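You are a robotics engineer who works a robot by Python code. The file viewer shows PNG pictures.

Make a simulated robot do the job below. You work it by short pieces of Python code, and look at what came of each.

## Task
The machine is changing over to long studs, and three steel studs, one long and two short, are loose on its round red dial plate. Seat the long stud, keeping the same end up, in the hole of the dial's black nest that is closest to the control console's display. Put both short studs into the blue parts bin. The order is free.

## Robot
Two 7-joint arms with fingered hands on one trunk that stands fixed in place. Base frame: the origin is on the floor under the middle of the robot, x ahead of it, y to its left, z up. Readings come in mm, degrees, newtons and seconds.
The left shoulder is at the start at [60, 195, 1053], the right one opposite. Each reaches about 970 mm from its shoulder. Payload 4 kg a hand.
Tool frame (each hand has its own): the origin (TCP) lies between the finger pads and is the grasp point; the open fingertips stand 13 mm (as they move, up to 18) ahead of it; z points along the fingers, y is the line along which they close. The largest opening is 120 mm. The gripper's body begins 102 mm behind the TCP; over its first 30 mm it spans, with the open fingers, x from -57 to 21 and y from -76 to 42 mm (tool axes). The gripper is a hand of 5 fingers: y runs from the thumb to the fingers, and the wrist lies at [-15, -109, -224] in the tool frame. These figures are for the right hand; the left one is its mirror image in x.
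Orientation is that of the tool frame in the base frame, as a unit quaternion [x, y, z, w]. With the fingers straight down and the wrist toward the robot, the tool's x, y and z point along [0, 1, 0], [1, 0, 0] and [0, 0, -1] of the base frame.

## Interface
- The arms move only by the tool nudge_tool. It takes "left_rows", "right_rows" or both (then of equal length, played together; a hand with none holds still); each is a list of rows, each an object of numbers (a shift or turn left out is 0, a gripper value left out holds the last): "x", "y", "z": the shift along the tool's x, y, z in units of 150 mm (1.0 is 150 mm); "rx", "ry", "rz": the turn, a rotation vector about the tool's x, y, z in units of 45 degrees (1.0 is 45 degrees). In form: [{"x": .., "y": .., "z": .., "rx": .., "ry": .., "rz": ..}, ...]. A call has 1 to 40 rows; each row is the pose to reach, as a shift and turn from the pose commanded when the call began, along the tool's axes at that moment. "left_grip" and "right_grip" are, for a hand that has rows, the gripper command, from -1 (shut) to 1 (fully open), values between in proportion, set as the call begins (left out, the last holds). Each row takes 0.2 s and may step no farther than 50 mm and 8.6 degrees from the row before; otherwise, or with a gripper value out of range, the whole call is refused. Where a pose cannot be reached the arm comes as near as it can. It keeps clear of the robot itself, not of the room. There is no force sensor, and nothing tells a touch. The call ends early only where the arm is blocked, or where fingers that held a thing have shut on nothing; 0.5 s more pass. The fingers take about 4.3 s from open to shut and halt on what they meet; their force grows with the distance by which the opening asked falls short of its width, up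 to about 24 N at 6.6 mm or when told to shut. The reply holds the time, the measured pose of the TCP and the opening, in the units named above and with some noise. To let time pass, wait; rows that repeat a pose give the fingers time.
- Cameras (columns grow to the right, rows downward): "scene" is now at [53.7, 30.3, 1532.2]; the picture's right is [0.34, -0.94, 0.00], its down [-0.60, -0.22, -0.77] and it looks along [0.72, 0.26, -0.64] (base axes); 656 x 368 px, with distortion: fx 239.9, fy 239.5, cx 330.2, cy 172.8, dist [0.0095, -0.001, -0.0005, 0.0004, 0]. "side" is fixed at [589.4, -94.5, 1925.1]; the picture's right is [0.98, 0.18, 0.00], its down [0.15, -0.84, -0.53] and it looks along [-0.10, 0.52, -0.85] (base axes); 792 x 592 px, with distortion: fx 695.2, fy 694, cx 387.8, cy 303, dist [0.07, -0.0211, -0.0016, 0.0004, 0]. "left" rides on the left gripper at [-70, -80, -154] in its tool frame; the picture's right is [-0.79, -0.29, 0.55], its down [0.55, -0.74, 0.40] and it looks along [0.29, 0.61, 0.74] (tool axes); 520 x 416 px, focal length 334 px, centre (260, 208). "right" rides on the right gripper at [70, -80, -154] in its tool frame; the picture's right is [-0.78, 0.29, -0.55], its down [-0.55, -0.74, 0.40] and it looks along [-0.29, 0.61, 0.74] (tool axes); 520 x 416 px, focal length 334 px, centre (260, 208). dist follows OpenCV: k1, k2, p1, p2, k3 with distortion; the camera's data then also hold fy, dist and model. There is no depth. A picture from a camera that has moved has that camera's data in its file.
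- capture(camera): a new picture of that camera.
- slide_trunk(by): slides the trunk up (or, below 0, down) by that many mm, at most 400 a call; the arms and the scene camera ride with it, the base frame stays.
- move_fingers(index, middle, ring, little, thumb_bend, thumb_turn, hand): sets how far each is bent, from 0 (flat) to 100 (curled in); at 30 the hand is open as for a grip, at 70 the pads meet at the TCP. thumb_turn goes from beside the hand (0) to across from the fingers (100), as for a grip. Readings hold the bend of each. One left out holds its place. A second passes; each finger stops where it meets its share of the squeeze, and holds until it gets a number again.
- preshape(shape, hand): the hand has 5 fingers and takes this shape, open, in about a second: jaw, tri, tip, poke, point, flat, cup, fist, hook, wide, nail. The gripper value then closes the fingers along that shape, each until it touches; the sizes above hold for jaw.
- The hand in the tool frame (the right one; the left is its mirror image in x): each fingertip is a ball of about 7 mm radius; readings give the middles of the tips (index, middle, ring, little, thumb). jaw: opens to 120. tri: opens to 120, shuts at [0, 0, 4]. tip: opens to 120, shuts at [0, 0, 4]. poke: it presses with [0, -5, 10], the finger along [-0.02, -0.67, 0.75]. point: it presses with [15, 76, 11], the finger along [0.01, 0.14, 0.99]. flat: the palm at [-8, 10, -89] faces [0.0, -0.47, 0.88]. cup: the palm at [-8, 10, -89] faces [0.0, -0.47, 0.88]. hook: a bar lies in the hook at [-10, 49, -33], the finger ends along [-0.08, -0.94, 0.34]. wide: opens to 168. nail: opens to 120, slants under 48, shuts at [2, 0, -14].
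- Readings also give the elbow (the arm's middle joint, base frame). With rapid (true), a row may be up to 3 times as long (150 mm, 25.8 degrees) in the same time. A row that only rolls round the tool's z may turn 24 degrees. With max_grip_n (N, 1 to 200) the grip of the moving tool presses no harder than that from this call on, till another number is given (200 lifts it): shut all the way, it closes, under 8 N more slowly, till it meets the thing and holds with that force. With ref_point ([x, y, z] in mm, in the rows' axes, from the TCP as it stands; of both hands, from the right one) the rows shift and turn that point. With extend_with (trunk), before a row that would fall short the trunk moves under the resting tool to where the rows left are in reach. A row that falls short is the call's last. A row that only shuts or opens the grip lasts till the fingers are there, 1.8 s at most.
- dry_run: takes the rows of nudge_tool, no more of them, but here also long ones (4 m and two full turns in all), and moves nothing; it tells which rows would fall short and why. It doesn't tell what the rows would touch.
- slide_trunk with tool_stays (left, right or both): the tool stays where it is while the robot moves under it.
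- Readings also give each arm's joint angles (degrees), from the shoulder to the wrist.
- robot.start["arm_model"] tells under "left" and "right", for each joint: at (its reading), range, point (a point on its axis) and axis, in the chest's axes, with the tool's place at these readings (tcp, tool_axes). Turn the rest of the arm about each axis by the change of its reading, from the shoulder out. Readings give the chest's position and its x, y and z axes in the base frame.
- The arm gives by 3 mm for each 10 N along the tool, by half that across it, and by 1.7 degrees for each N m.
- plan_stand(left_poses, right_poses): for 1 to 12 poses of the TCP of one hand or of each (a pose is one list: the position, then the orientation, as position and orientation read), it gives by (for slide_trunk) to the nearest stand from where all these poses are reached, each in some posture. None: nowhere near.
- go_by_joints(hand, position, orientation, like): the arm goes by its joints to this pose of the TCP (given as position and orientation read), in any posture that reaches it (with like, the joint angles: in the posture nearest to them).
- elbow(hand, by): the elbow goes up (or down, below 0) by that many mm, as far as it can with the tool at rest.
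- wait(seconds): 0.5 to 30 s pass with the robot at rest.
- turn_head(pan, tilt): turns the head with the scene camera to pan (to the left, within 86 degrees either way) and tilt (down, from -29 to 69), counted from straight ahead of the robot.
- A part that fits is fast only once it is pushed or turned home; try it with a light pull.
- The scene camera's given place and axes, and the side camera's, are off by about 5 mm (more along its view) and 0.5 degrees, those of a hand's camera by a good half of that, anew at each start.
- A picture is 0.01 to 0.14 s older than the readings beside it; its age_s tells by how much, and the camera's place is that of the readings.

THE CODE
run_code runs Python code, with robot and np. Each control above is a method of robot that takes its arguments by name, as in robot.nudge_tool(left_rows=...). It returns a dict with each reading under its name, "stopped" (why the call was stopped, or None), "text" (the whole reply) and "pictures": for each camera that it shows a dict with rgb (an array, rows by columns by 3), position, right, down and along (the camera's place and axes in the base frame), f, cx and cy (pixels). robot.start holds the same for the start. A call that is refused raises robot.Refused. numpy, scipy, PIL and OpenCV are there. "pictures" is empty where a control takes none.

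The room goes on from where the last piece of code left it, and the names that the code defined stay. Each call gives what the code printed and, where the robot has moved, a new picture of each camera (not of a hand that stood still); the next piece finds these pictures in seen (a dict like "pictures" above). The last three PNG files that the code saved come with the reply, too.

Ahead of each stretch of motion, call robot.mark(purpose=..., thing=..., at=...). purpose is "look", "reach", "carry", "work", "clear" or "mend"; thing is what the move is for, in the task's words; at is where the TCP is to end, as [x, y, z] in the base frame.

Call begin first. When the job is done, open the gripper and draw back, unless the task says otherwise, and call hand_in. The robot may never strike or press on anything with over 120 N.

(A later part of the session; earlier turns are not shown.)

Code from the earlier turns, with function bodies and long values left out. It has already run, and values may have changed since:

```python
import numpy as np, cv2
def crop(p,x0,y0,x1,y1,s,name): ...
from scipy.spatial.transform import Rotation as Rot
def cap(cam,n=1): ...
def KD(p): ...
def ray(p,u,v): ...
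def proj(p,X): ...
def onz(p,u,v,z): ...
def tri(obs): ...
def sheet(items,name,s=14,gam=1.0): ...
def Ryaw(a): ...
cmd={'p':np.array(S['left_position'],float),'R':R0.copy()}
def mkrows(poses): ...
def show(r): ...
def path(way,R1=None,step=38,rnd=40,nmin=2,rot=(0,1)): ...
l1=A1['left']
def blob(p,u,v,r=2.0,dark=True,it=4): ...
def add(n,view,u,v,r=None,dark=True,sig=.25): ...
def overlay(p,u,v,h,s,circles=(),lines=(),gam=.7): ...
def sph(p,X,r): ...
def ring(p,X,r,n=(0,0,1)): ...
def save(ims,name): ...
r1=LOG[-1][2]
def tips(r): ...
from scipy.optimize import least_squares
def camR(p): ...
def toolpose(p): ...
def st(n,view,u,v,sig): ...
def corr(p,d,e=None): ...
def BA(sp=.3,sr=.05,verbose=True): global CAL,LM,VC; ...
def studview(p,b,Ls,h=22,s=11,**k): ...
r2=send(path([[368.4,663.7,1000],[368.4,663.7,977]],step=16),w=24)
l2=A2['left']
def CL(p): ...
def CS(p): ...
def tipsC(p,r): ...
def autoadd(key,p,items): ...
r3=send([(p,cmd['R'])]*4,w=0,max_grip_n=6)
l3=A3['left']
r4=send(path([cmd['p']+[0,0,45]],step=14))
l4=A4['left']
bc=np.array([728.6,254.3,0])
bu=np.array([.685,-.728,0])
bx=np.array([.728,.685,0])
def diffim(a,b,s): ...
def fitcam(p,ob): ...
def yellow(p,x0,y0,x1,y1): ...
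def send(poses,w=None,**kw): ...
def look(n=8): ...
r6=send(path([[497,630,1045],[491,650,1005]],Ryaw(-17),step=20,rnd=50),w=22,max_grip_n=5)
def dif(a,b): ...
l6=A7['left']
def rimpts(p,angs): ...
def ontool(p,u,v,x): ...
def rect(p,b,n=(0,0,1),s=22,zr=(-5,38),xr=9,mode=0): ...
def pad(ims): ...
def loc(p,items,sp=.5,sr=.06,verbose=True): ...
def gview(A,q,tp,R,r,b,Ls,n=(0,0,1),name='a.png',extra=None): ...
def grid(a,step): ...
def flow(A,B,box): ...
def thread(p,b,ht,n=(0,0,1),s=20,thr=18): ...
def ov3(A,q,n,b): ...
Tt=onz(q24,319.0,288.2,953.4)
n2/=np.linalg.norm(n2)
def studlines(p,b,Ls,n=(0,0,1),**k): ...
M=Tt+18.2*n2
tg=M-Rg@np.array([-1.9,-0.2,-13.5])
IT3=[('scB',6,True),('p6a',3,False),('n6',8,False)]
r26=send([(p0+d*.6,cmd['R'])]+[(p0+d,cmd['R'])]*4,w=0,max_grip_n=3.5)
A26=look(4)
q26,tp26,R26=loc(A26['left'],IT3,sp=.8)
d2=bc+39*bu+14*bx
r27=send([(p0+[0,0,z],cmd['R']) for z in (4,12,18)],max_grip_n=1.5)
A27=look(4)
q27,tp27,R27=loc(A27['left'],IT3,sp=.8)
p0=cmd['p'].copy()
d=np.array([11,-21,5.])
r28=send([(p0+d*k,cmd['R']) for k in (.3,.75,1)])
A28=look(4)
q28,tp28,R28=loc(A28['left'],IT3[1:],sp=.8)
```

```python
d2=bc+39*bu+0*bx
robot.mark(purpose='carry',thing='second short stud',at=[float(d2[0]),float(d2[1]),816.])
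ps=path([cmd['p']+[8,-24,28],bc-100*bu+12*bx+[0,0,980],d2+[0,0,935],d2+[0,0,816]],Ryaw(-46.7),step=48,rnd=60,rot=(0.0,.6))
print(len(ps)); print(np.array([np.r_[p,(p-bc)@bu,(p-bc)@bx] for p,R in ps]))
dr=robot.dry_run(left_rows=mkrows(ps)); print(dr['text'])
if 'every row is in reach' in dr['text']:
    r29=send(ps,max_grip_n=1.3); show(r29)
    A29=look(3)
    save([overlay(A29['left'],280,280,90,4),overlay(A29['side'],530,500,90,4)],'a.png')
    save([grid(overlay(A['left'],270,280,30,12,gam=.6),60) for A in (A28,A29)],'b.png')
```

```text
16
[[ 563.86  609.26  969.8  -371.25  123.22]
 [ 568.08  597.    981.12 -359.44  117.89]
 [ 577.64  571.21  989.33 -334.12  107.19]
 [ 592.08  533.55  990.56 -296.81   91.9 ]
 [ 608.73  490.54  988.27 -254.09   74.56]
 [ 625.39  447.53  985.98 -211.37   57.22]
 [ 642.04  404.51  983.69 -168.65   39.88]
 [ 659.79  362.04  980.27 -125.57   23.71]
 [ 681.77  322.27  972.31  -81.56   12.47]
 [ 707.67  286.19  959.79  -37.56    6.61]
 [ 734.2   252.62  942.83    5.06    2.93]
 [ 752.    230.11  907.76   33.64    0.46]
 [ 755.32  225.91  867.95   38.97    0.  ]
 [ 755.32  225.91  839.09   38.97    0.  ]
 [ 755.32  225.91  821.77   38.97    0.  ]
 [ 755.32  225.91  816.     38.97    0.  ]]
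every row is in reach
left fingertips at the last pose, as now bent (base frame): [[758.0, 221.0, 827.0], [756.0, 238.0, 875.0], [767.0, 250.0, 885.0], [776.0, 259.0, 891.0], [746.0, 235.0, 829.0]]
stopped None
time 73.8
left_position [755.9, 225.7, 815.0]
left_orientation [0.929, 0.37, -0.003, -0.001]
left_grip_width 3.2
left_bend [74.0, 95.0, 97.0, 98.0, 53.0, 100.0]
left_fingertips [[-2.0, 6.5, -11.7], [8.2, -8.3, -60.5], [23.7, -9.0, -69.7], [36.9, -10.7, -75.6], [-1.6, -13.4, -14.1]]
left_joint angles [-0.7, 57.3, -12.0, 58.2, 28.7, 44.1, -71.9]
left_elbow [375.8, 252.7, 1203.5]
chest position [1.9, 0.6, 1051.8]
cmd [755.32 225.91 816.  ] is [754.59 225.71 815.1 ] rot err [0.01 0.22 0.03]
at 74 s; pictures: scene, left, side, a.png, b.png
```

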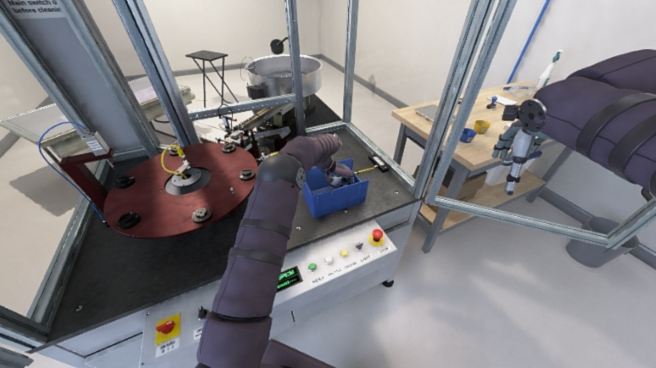

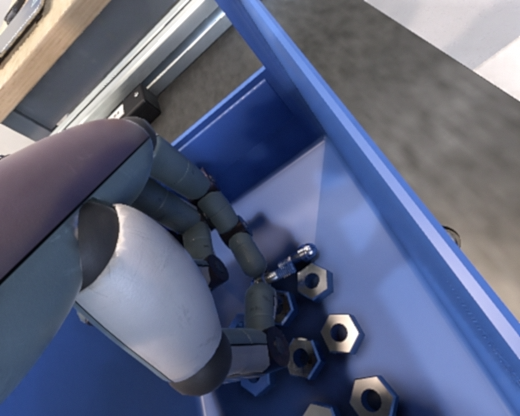

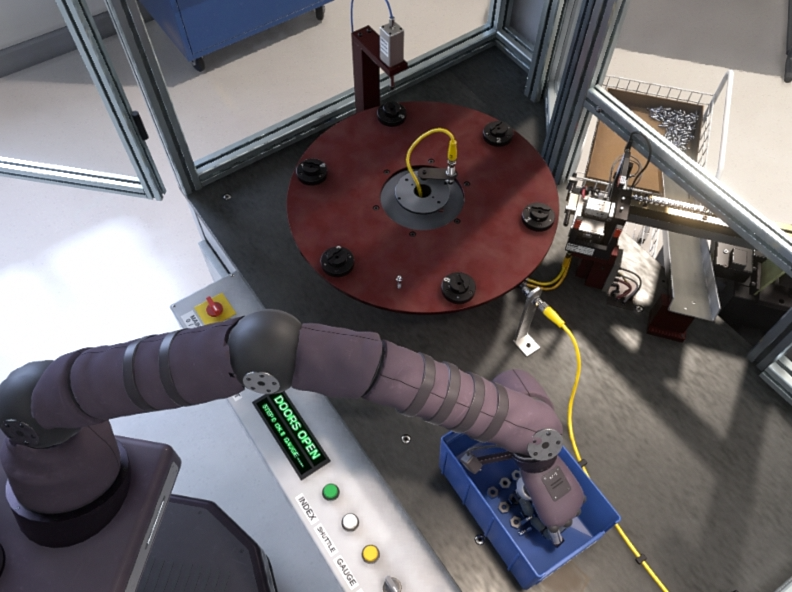

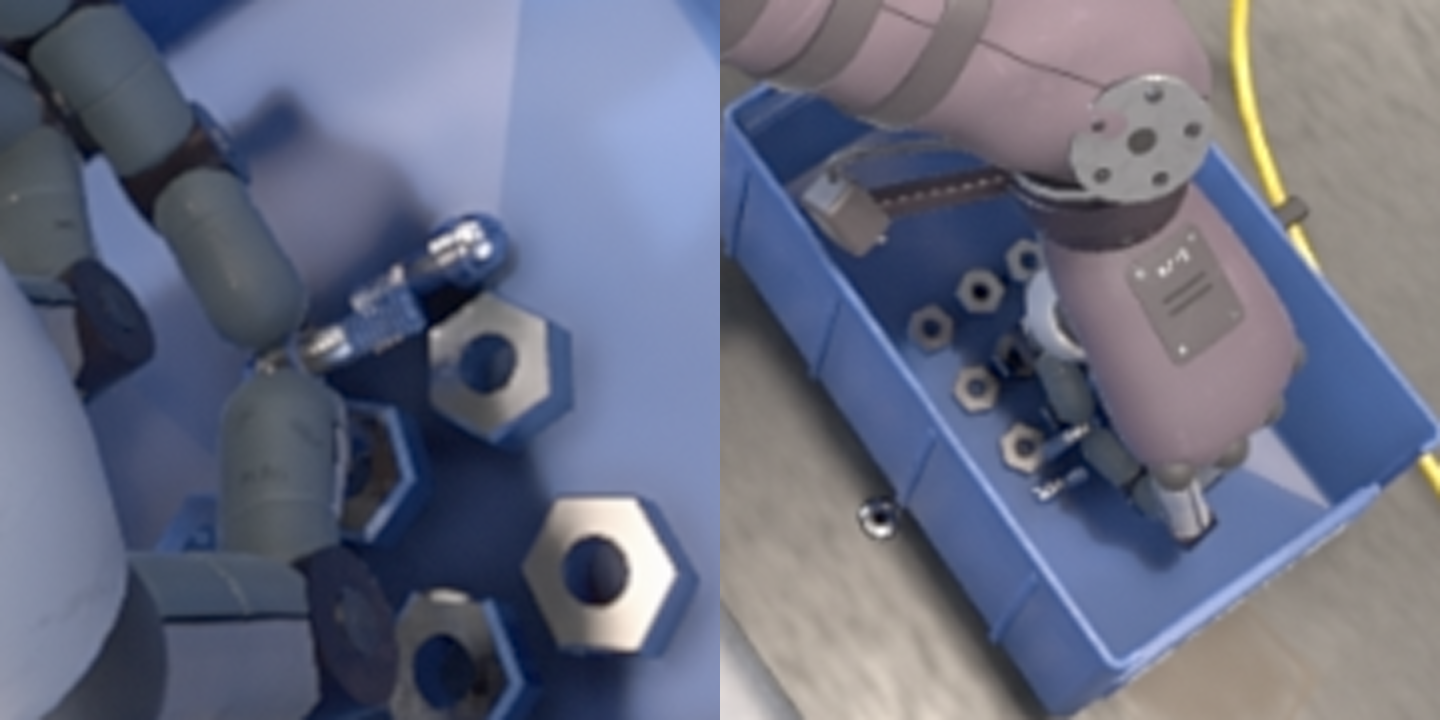

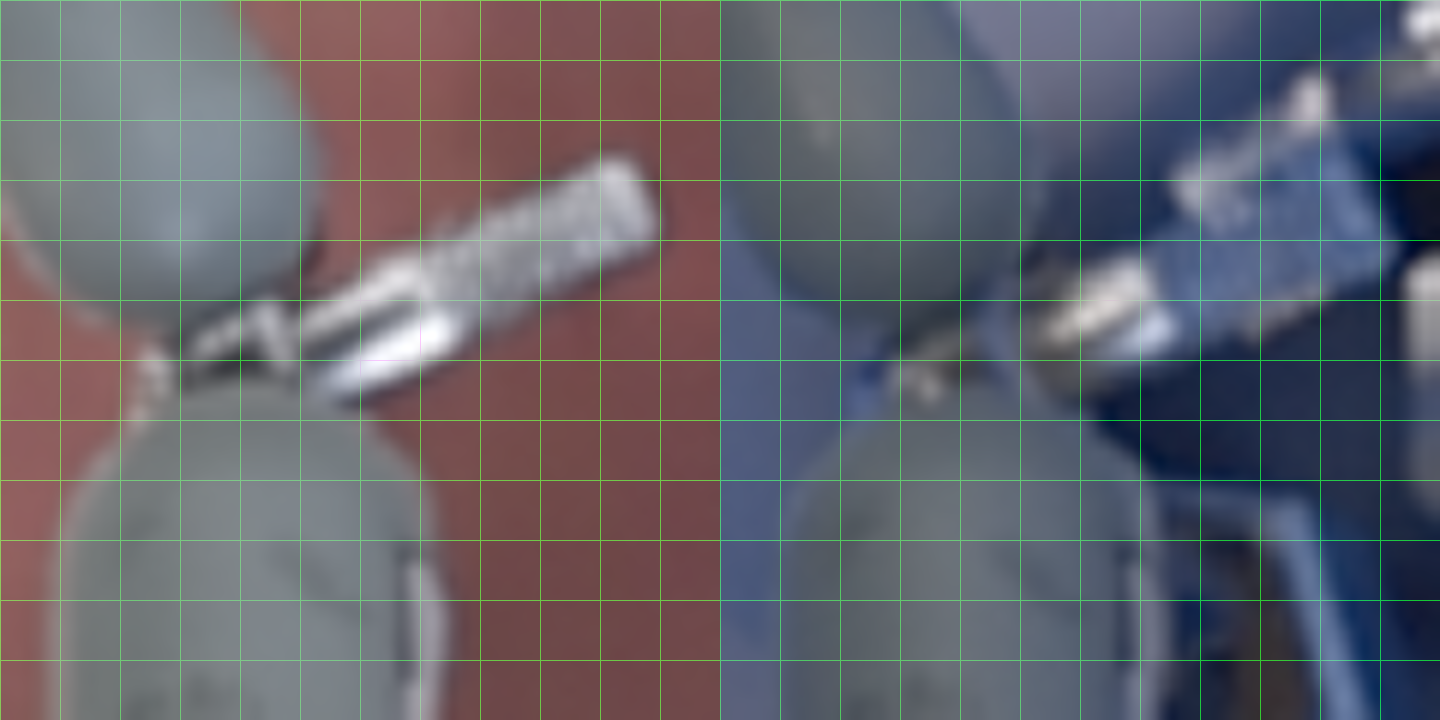

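```python
p0=cmd['p'].copy(); top=p0+[0,0,165]-12*bu
robot.mark(purpose='clear',thing='second short stud',at=[float(x) for x in top.round()])
r30=send([(p0,cmd['R'])]+path([p0+[0,0,60]-6*bu,top],step=44),w=15); show(r30)
A30=look(3)
save([overlay(A30['left'],370,320,60,6),overlay(A30['side'],525,510,40,9)],'a.png')
```

```text
stopped None
time 76.3
left_position [748.8, 236.0, 979.3]
left_orientation [0.929, 0.37, -0.003, -0.001]
left_grip_width 15.4
left_bend [72.0, 93.0, 95.0, 96.0, 54.0, 100.0]
left_fingertips [[-1.9, 14.6, -12.8], [7.7, -8.1, -56.6], [24.0, -10.3, -65.5], [36.9, -9.9, -73.7], [-1.1, -16.0, -14.0]]
left_joint angles [-6.0, 45.9, -14.1, 54.1, 22.3, 58.0, -60.8]
left_elbow [336.1, 250.5, 1264.6]
chest position [1.8, 0.6, 1051.7]
cmd [747.1  234.64 981.  ] is [749.14 234.71 980.61] rot err [-0.15  0.28  0.09]
at 76 s; pictures: scene, left, side, a.png
```

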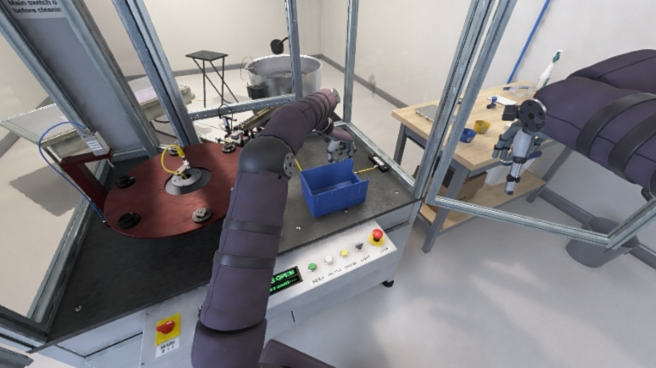

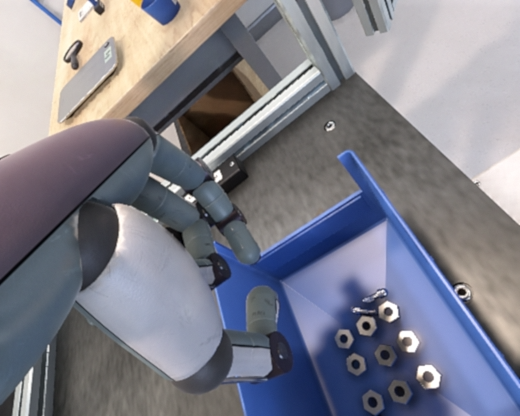

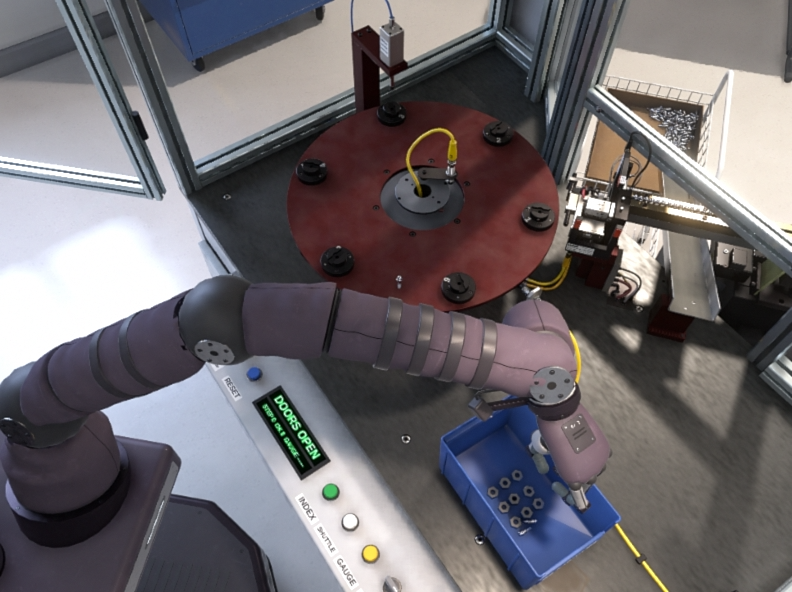

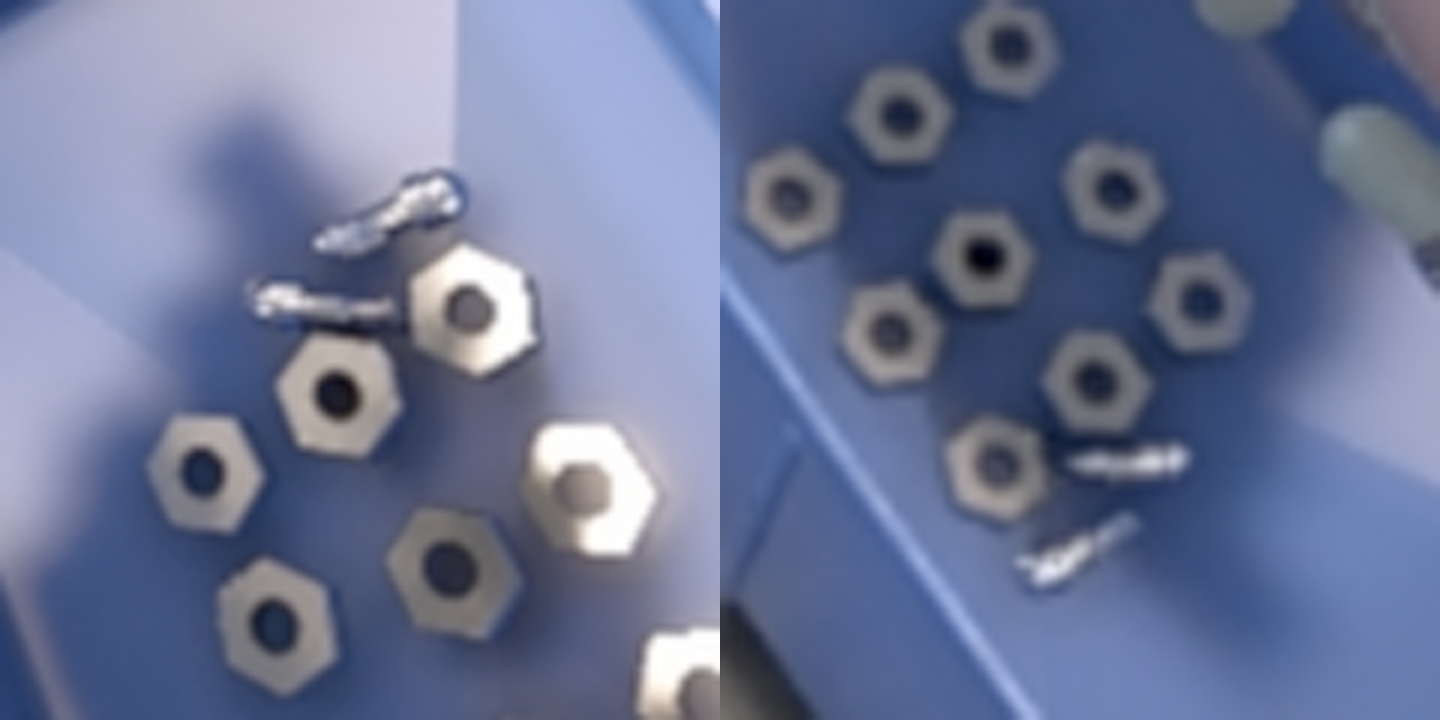

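```python
Rp=Ryaw(-25)@Rot.from_euler('y',8,degrees=True).as_matrix()@Rot.from_euler('x',-5,degrees=True).as_matrix()
PM=np.array([-2.1,0.0,-13.4]); bL=np.array([488.85,529.15,950.9])
M=bL+[0,0,24.6]; tg=M-Rp@PM; print(tg)
robot.mark(purpose='reach',thing='long stud',at=[float(x) for x in tg.round()])
c=tg-[1.3,1.3,-0.3]
ps=path([c+[0,0,68],c],Rp,step=36,rnd=38,rot=(0,.75))
print(len(ps)); print(np.array([p for p,R in ps]))
dr=robot.dry_run(left_rows=mkrows(ps+[(LM['hole']+[0,0,30],Rp),(LM['hole']+[0,0,-5],Rp)])); print(dr['text'])
if 'every row is in reach' in dr['text']:
    r31=send(ps,w=23,max_grip_n=200); show(r31)
    A31=look(6); q31,tp31,R31=loc(A31['left'],[('screw',7,False)],sp=.8); print('want',tg)
    gview(A31,q31,tp31,R31,r31,bL,23.6,extra=lambda p:[sph(p,M,.3)])
```

```text
[491.57 532.22 962.57]
17
[[ 744.42  237.73  981.52]
 [ 736.38  247.    983.08]
 [ 722.99  262.46  985.68]
 [ 704.24  284.09  989.32]
 [ 681.63  310.16  993.71]
 [ 658.87  336.43  998.13]
 [ 636.1   362.7  1002.56]
 [ 613.33  388.96 1006.98]
 [ 590.56  415.23 1011.4 ]
 [ 567.79  441.5  1015.82]
 [ 545.02  467.76 1020.24]
 [ 522.25  494.03 1024.66]
 [ 499.83  519.9  1023.57]
 [ 490.52  530.64  999.96]
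 [ 490.27  530.92  979.36]
 [ 490.27  530.92  967.  ]
 [ 490.27  530.92  962.87]]
every row is in reach
left fingertips at the last pose, as now bent (base frame): [[388.0, 549.0, 979.0], [366.0, 564.0, 1022.0], [369.0, 578.0, 1033.0], [374.0, 589.0, 1041.0], [361.0, 563.0, 977.0]]
stopped None
time 80.7
left_position [491.1, 531.4, 960.6]
left_orientation [0.843, 0.532, 0.079, 0.0]
left_grip_width 22.0
left_bend [71.0, 93.0, 95.0, 96.0, 51.0, 100.0]
left_fingertips [[-0.9, 19.8, -13.0], [8.0, -8.3, -56.1], [24.0, -10.3, -65.5], [36.9, -9.9, -73.7], [-1.4, -19.7, -13.7]]
left_joint angles [14.0, 11.3, -28.1, 95.8, 39.0, 44.9, -96.5]
left_elbow [155.0, 350.2, 1357.9]
chest position [2.5, 0.7, 1053.7]
cmd [490.27 530.92 962.87] is [491.44 530.24 961.81] rot err [-0.2   0.3   0.01]
loc [ 1.4   0.26  0.65 -0.   -0.05  0.03] res [-0.17 -0.07] tcp [492.94 530.55 962.56]
want [491.57 532.22 962.57]
tips [508.62 520.1  976.94] [472.83 536.62 974.25] mid [491.08 528.19 975.63]
at 81 s; pictures: scene, left, side, a.png, raw_a.png
```

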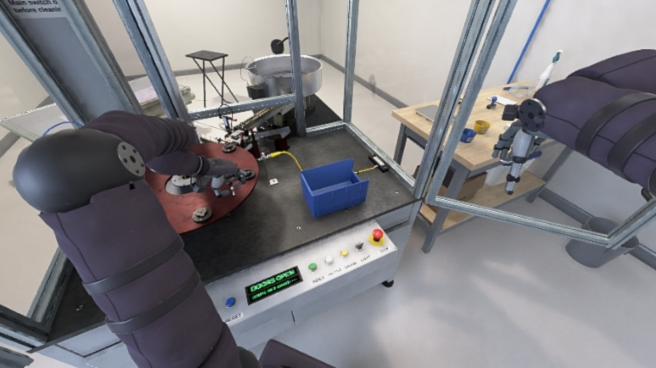

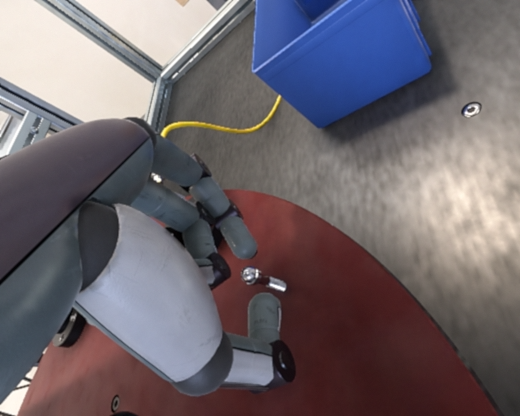

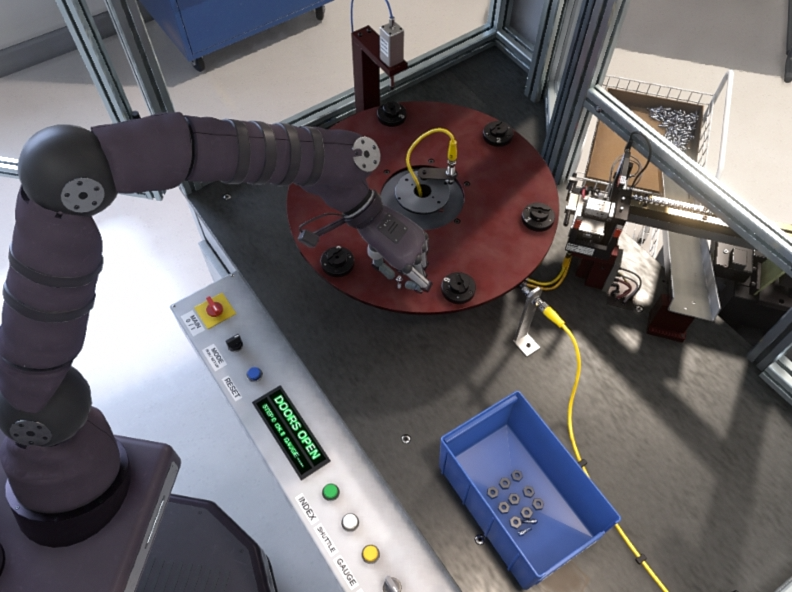

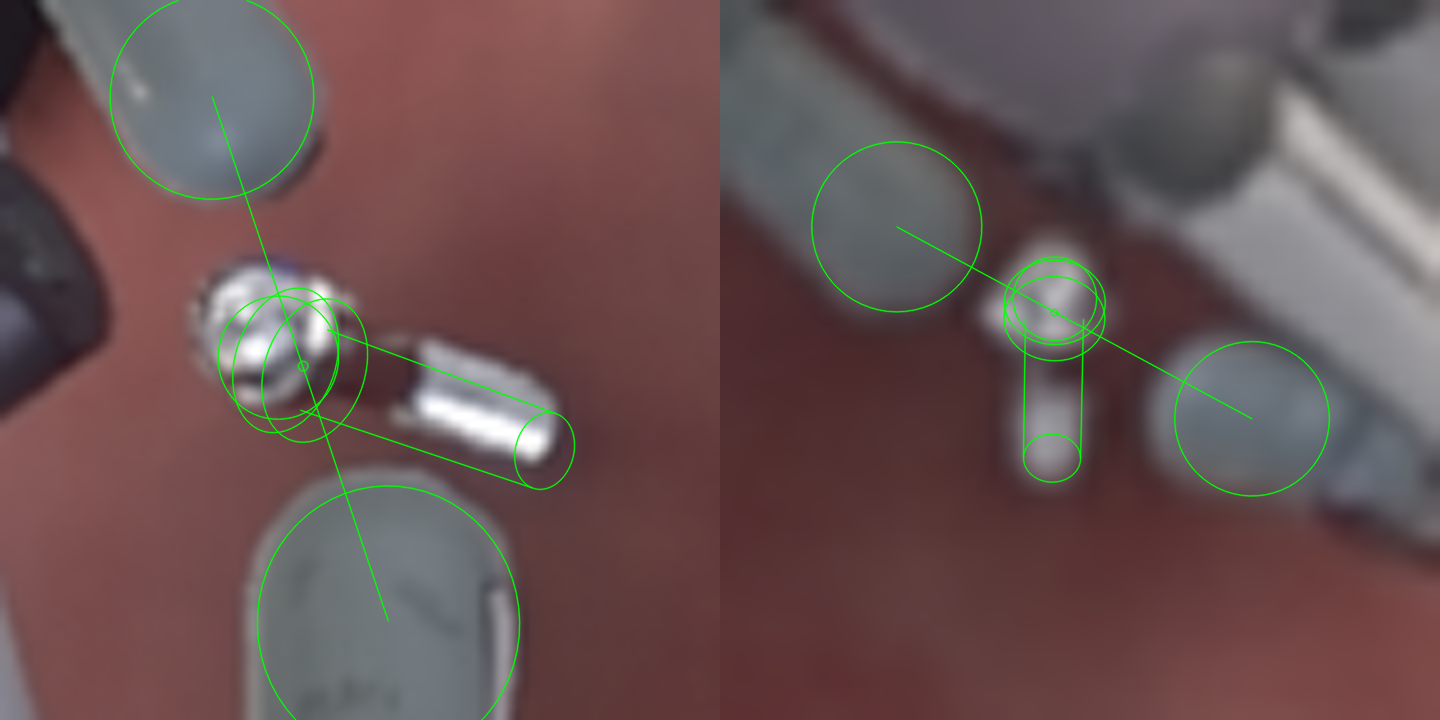

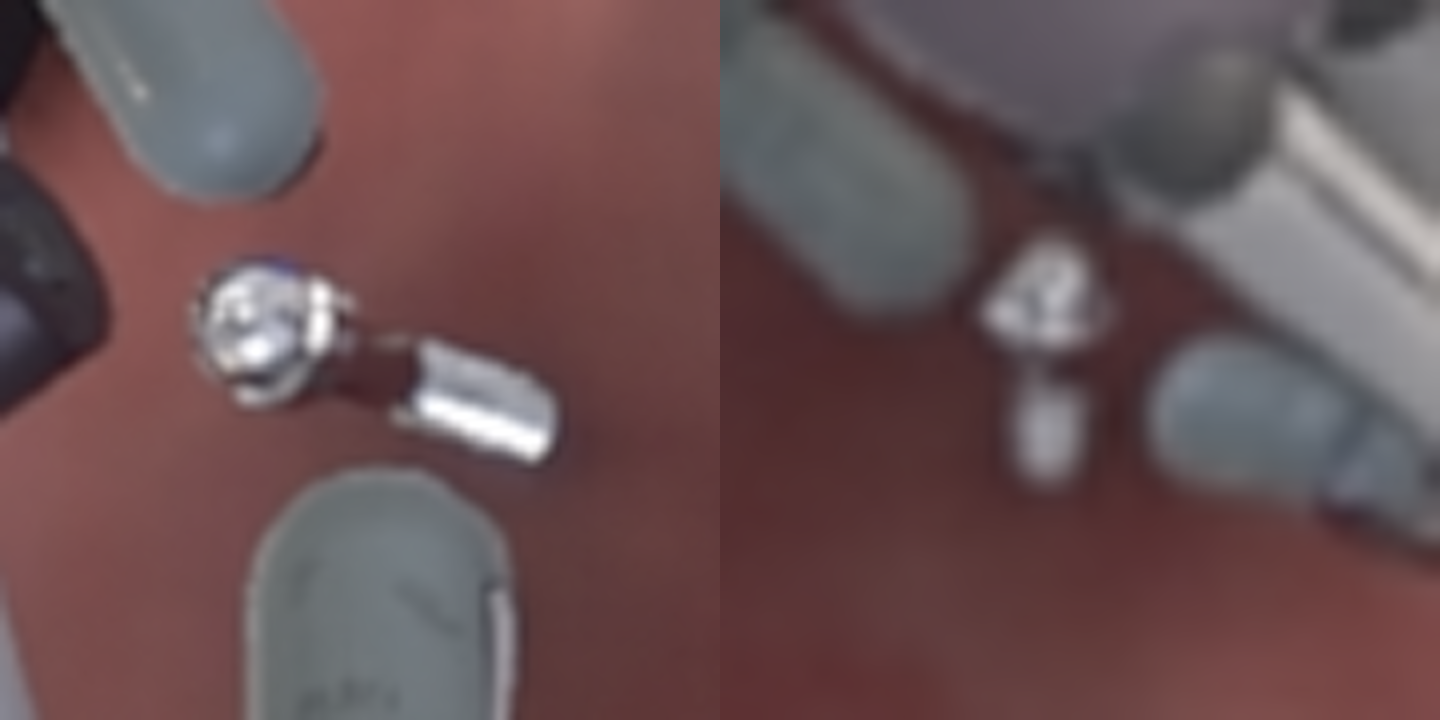

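```python
def thread2(p,b,ht=14,n=(0,0,1),s=20,half=4.2,zr=None):
    n=np.array(n,float); b=np.array(b,float); m=b+n*ht/2; d=m-p['position']; d/=np.linalg.norm(d); e=np.cross(d,n); e/=np.linalg.norm(e); w=np.cross(e,d); c=w@n; sn=np.sqrt(1-c*c)
    xs=np.arange(-half,half,1/s); zs=np.arange(-ht*c/2-4.5,ht*c/2+.5,1/s); X,Z=np.meshgrid(xs,zs)
    uv=proj(p,m+X.reshape(-1,1)*e+Z.reshape(-1,1)*w).reshape(*X.shape,2).astype(np.float32)-.5
    a=cv2.remap(p['rgbf'][...,1].astype(np.float32),uv[...,0],uv[...,1],cv2.INTER_CUBIC)
    bg=np.median(a[:15]); zr=zr or (-ht*c/2+.8,ht*c/2-2)
    pr=a[(zs>zr[0])&(zs<zr[1])].mean(0); i=np.argmax(pr); i0=i1=i
    while i0>0 and pr[i0]>bg+25: i0-=1
    while i1<len(xs)-1 and pr[i1]>bg+25: i1+=1
    x0=(xs[i0]+xs[i1])/2; wd=xs[i1]-xs[i0]
    pv=a[:,np.abs(xs-x0)<.8].mean(1); k=np.nonzero(pv>(bg+np.percentile(pv,70))/2)[0]; z0=(zs[k[0]]+zs[k[-1]])/2+2.5*sn; ln=(zs[k[-1]]-zs[k[0]])/c
    return proj(p,m+x0*e+z0*w)[0],np.round([x0,z0,wd,ln,zs[k[0]]+ht*c/2+2.5*sn],2)
def loc2(p,r,ob,sig=.25,sp=.55,sr=.06):
    tp,R=toolpose(p); mu=(np.array(r['left_position'])+RB-tp)/2
    f=lambda e: np.r_[np.ravel([proj(corr(p,CAL['left'],e),X)[0]-uv for X,uv in ob])/sig,(e[:3]-mu)/sp,e[3:]/sr]
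    s=least_squares(f,np.zeros(6)); e=s.x; E=Rot.from_rotvec(e[3:],degrees=True).as_matrix()
    t2=p['position']+e[:3]+E@(tp-p['position']); print('prior',tp+mu,'tcp',t2,'res',s.fun[:-6]*sig,'e',e)
    return corr(p,CAL['left'],e),t2,E@R
pairs=[(r1,l1),(r2,l2),(r3,l3),(r4,l4),(r6,l6)]+[(globals()['r%d'%i],globals()['A%d'%i]['left']) for i in (8,9,10,11,12,13,14,15,16,17,18,19,21,25,26,27,28,29,30,31)]
D=np.array([toolpose(p)[0]-np.array(r['left_position']) for r,p in pairs]); RB=D.mean(0); print(RB,D.std(0))
q=CL(A31['left'])
for it in range(3):
    uv,inf=thread2(q,bL); print(uv,inf)
    ob=[(LM['Lm'],uv)]
    q,tp31,R31=loc2(A31['left'],r31,ob)
q31=q; print('scC',proj(q,LM['scC']),blob(A31['left'],116,403,2.5))
print('want',tg,'err tool',R31.T@(tp31+R31@PM-M))
gview(A31,q31,tp31,R31,r31,bL,23.6,extra=lambda p:[sph(p,M,.3),sph(p,tp31+R31@PM,.6)])
save([rect(q31,bL)],'b.png')
```

```text
[ 0.45 -0.18  0.46] [0.91 0.82 0.99]
[274.79 283.87] [ 1.25  0.12  5.8  13.49  0.29]
prior [491.5  530.73 961.44] tcp [491.26 531.43 961.44] res [-0.02  0.07] e [-0.15  1.12 -0.37  0.02  0.01  0.02]
[274.86 283.61] [ 0.2   0.04  6.1  13.56  0.19]
prior [491.5  530.73 961.44] tcp [491.21 531.56 961.43] res [-0.03  0.08] e [-0.2   1.23 -0.38  0.02  0.01  0.02]
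[274.84 283.64] [ 0.05  0.04  6.1  13.56  0.19]
prior [491.5  530.73 961.44] tcp [491.21 531.54 961.42] res [-0.03  0.08] e [-0.2   1.21 -0.38  0.02  0.01  0.02]
scC [[115.9  403.86]] (116.12551474314738, 403.51541461709957)
want [491.57 532.22 962.57] err tool [-0.85 -0.08  1.02]
tips [506.9  521.08 975.78] [471.11 537.6  973.13] mid [489.37 529.17 974.49]
at 81 s; pictures: a.png, raw_a.png, b.png
```

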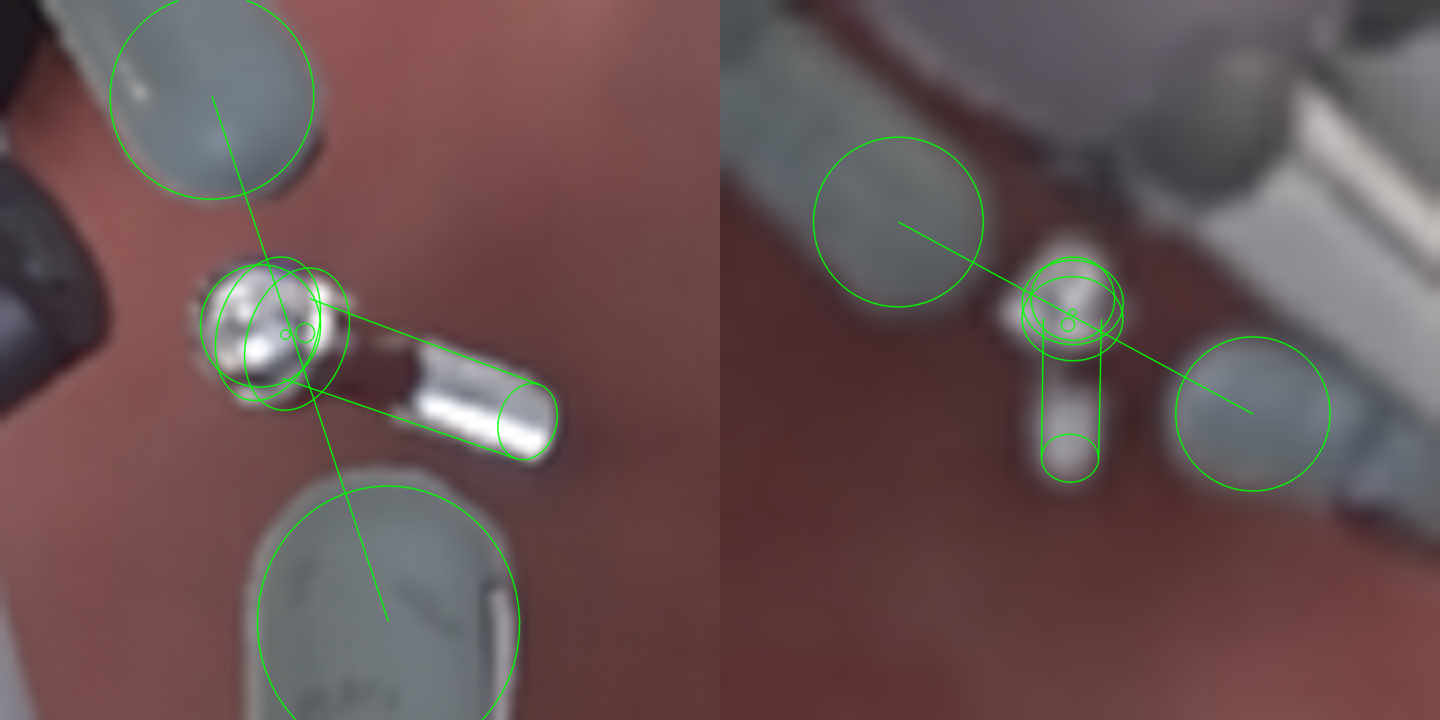

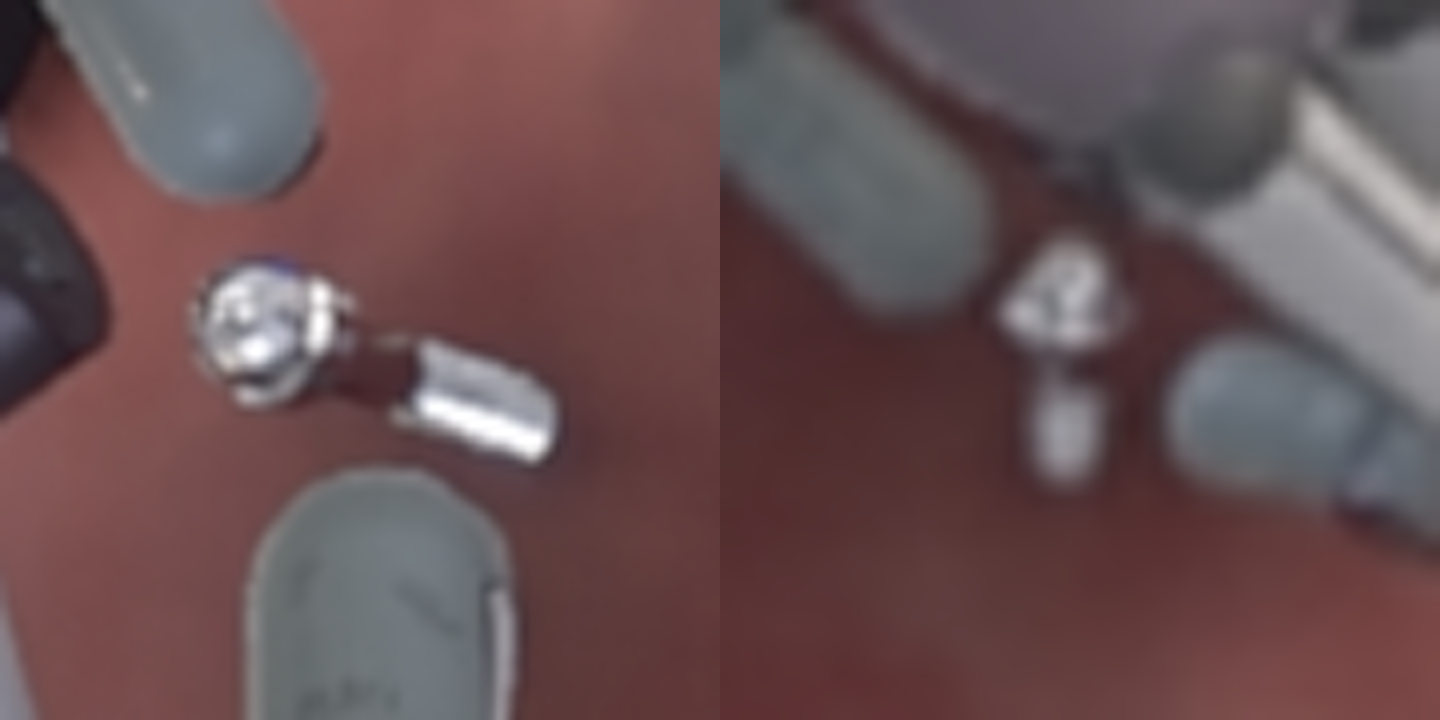

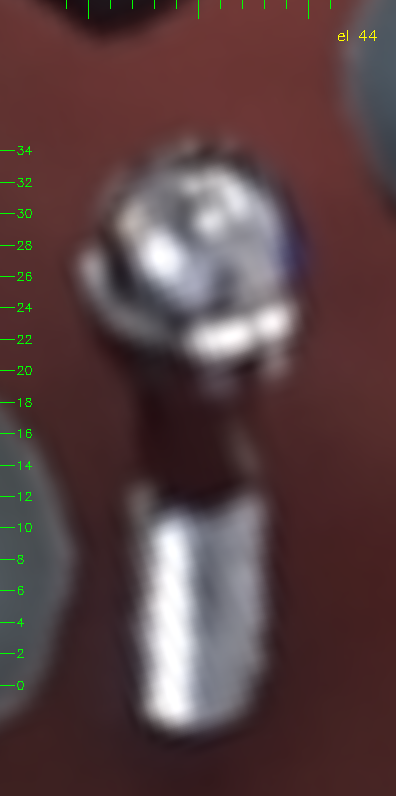

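```python
p=cmd['p']+[0.3,0.55,1.1]
r32=send([(p,cmd['R'])],w=19.5,max_grip_n=3.5); show(r32)
def locL(A,r):
    q=CL(A['left'])
    for it in range(3):
        uv,inf=thread2(q,bL)
        q,tp,R=loc2(A['left'],r,[(LM['Lm'],uv)])
    print(uv,inf); return q,tp,R
A32=look(6); q32,tp32,R32=locL(A32,r32)
print('want',tg,'err tool',R32.T@(tp32+R32@PM-M))
gview(A32,q32,tp32,R32,r32,bL,23.6,extra=lambda p:[sph(p,M,.3),sph(p,tp32+R32@PM,.6)])
```

```text
stopped None
time 81.4
left_position [491.1, 531.5, 962.8]
left_orientation [0.843, 0.532, 0.079, 0.0]
left_grip_width 19.7
left_bend [72.0, 95.0, 97.0, 98.0, 54.0, 100.0]
left_fingertips [[-1.6, 16.1, -13.5], [8.6, -8.3, -59.6], [24.0, -10.3, -69.0], [37.6, -10.0, -76.4], [-1.7, -16.1, -14.9]]
left_joint angles [13.9, 11.4, -28.1, 95.4, 38.8, 45.1, -96.1]
left_elbow [155.0, 350.2, 1357.9]
chest position [2.6, 0.8, 1053.7]
cmd [490.57 531.47 963.97] is [493.26 531.76 963.8 ] rot err [-0.22  0.3  -0.01]
prior [492.41 531.54 963.53] tcp [492.01 531.97 963.32] res [0.01 0.06] e [-1.21  0.16 -0.46  0.01  0.01  0.01]
prior [492.41 531.54 963.53] tcp [492.01 531.99 963.32] res [0.01 0.06] e [-1.21  0.18 -0.46  0.01  0.01  0.01]
prior [492.41 531.54 963.53] tcp [492.   531.99 963.31] res [0.01 0.06] e [-1.22  0.18 -0.46  0.01  0.02  0.01]
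[278.27 284.56] [ 0.05  0.06  6.   13.72  0.15]
want [491.57 532.22 962.57] err tool [ 0.14  0.59 -0.71]
tips [504.01 522.45 977.77] [474.86 536.14 976.47] mid [489.79 529.13 977.15]
at 81 s; pictures: scene, side, a.png, raw_a.png
```

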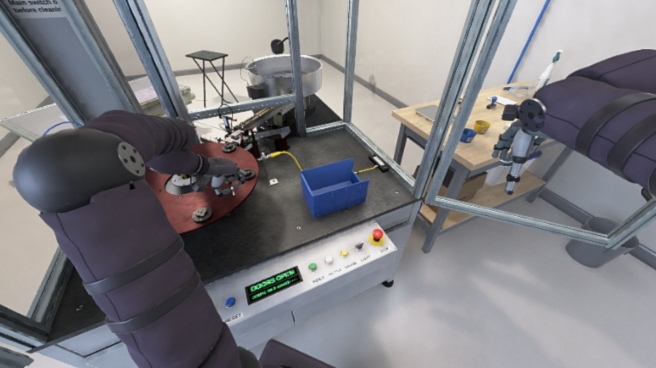

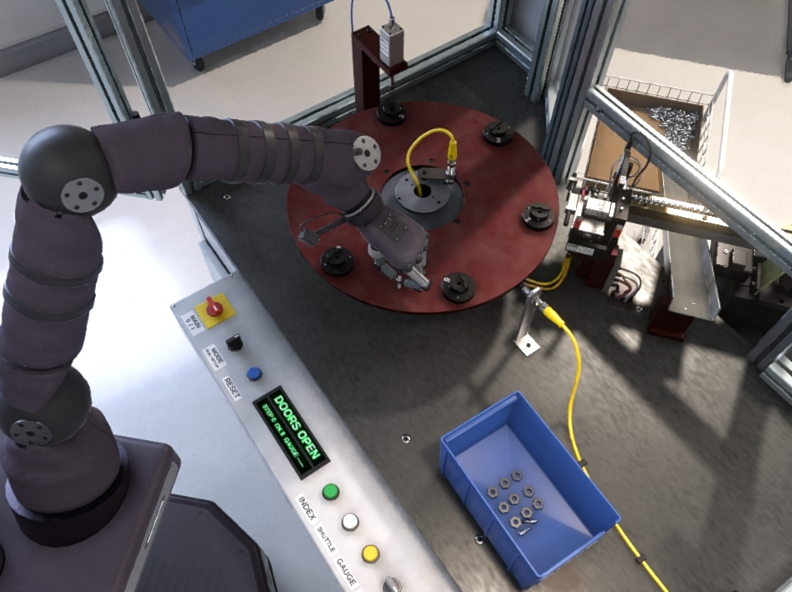

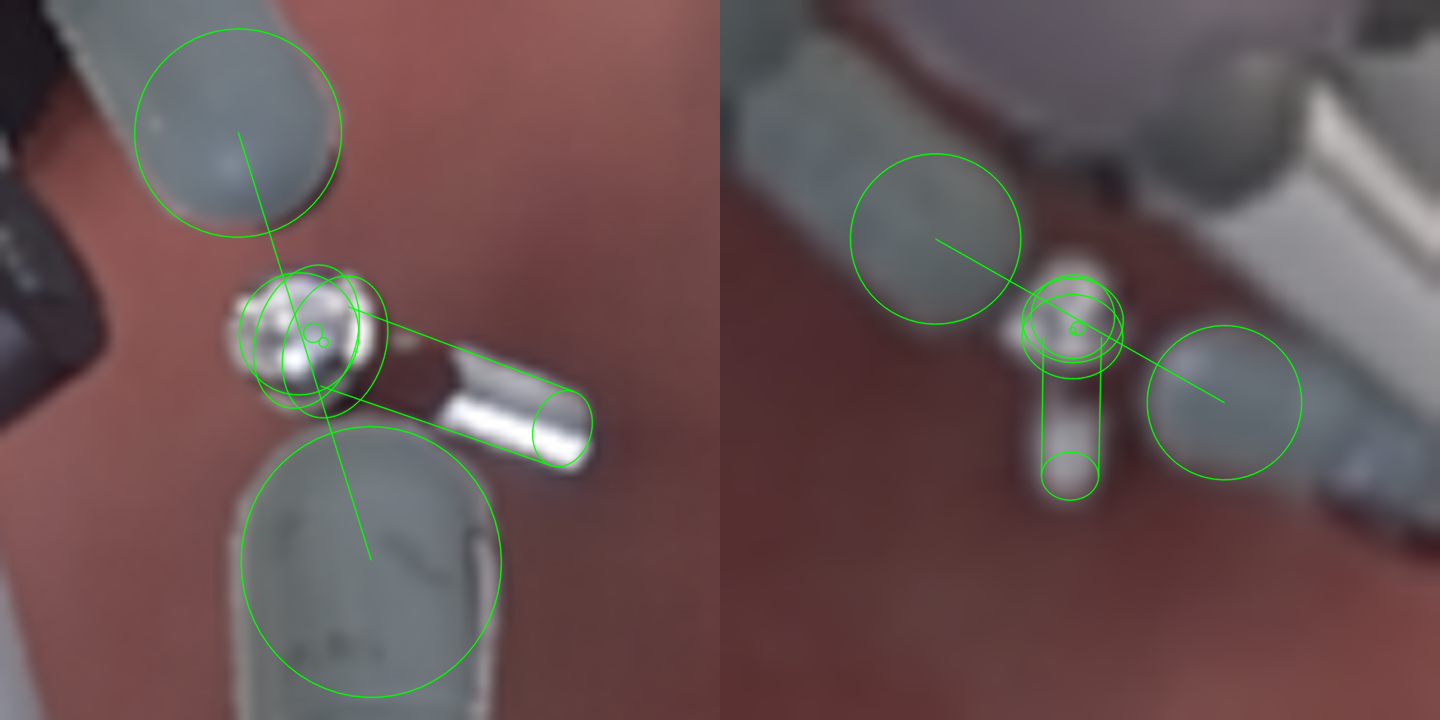

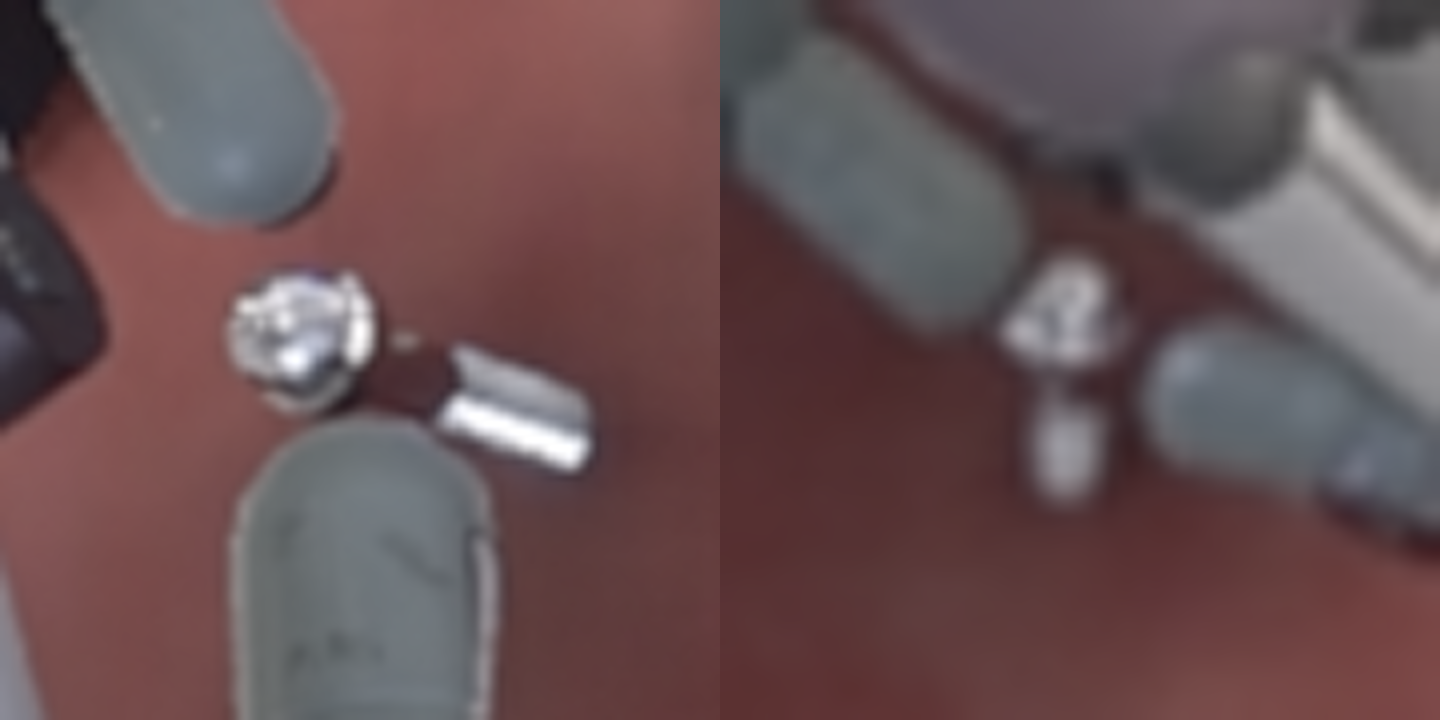

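```python
p=cmd['p']+[-0.35,0.2,-0.7]
r33=send([(p,cmd['R'])]*5,w=0,max_grip_n=3.5); show(r33)
A33=look(6); q33,tp33,R33=locL(A33,r33)
print('scC',proj(q33,LM['scC']),blob(A33['left'],*proj(q33,LM['scC'])[0],2.5))
print('want',tg,'err tool',R33.T@(tp33+R33@PM-M))
gview(A33,q33,tp33,R33,r33,bL,23.6,extra=lambda p:[sph(p,M,.3),sph(p,tp33+R33@PM,.6)])
```

```text
stopped None
time 83.2
left_position [491.8, 532.7, 961.5]
left_orientation [0.843, 0.532, 0.079, 0.0]
left_grip_width 4.6
left_bend [74.0, 97.0, 99.0, 100.0, 53.0, 100.0]
left_fingertips [[-1.5, 8.0, -12.5], [7.5, -7.1, -64.7], [24.7, -9.3, -73.4], [37.2, -8.9, -78.6], [-1.1, -12.8, -16.0]]
left_joint angles [14.1, 11.4, -28.1, 95.5, 39.0, 45.1, -96.4]
left_elbow [155.0, 350.2, 1357.9]
chest position [2.6, 0.8, 1053.7]
cmd [490.22 531.67 963.27] is [491.36 532.49 962.41] rot err [-0.1   0.34 -0.12]
prior [491.81 532.5  962.19] tcp [492.24 531.8  962.36] res [ 0.   -0.08] e [ 0.83 -0.61 -0.08 -0.02 -0.01 -0.02]
prior [491.81 532.5  962.19] tcp [492.43 531.38 962.39] res [ 0.01 -0.13] e [ 0.99 -0.98 -0.05 -0.03 -0.02 -0.03]
prior [491.81 532.5  962.19] tcp [492.51 531.18 962.41] res [ 0.02 -0.15] e [ 1.07 -1.16 -0.03 -0.03 -0.02 -0.03]
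[276.95 286.12] [-0.28 -0.01  7.85 12.33  0.55]
scC [[117.35 406.48]] (117.8595521630491, 402.8511052205088)
want [491.57 532.22 962.57] err tool [-0.5   1.33  0.19]
tips [497.4  525.29 975.21] [478.45 534.38 977.  ] mid [488.29 529.66 976.14]
at 83 s; pictures: scene, left, side, a.png, raw_a.png
```

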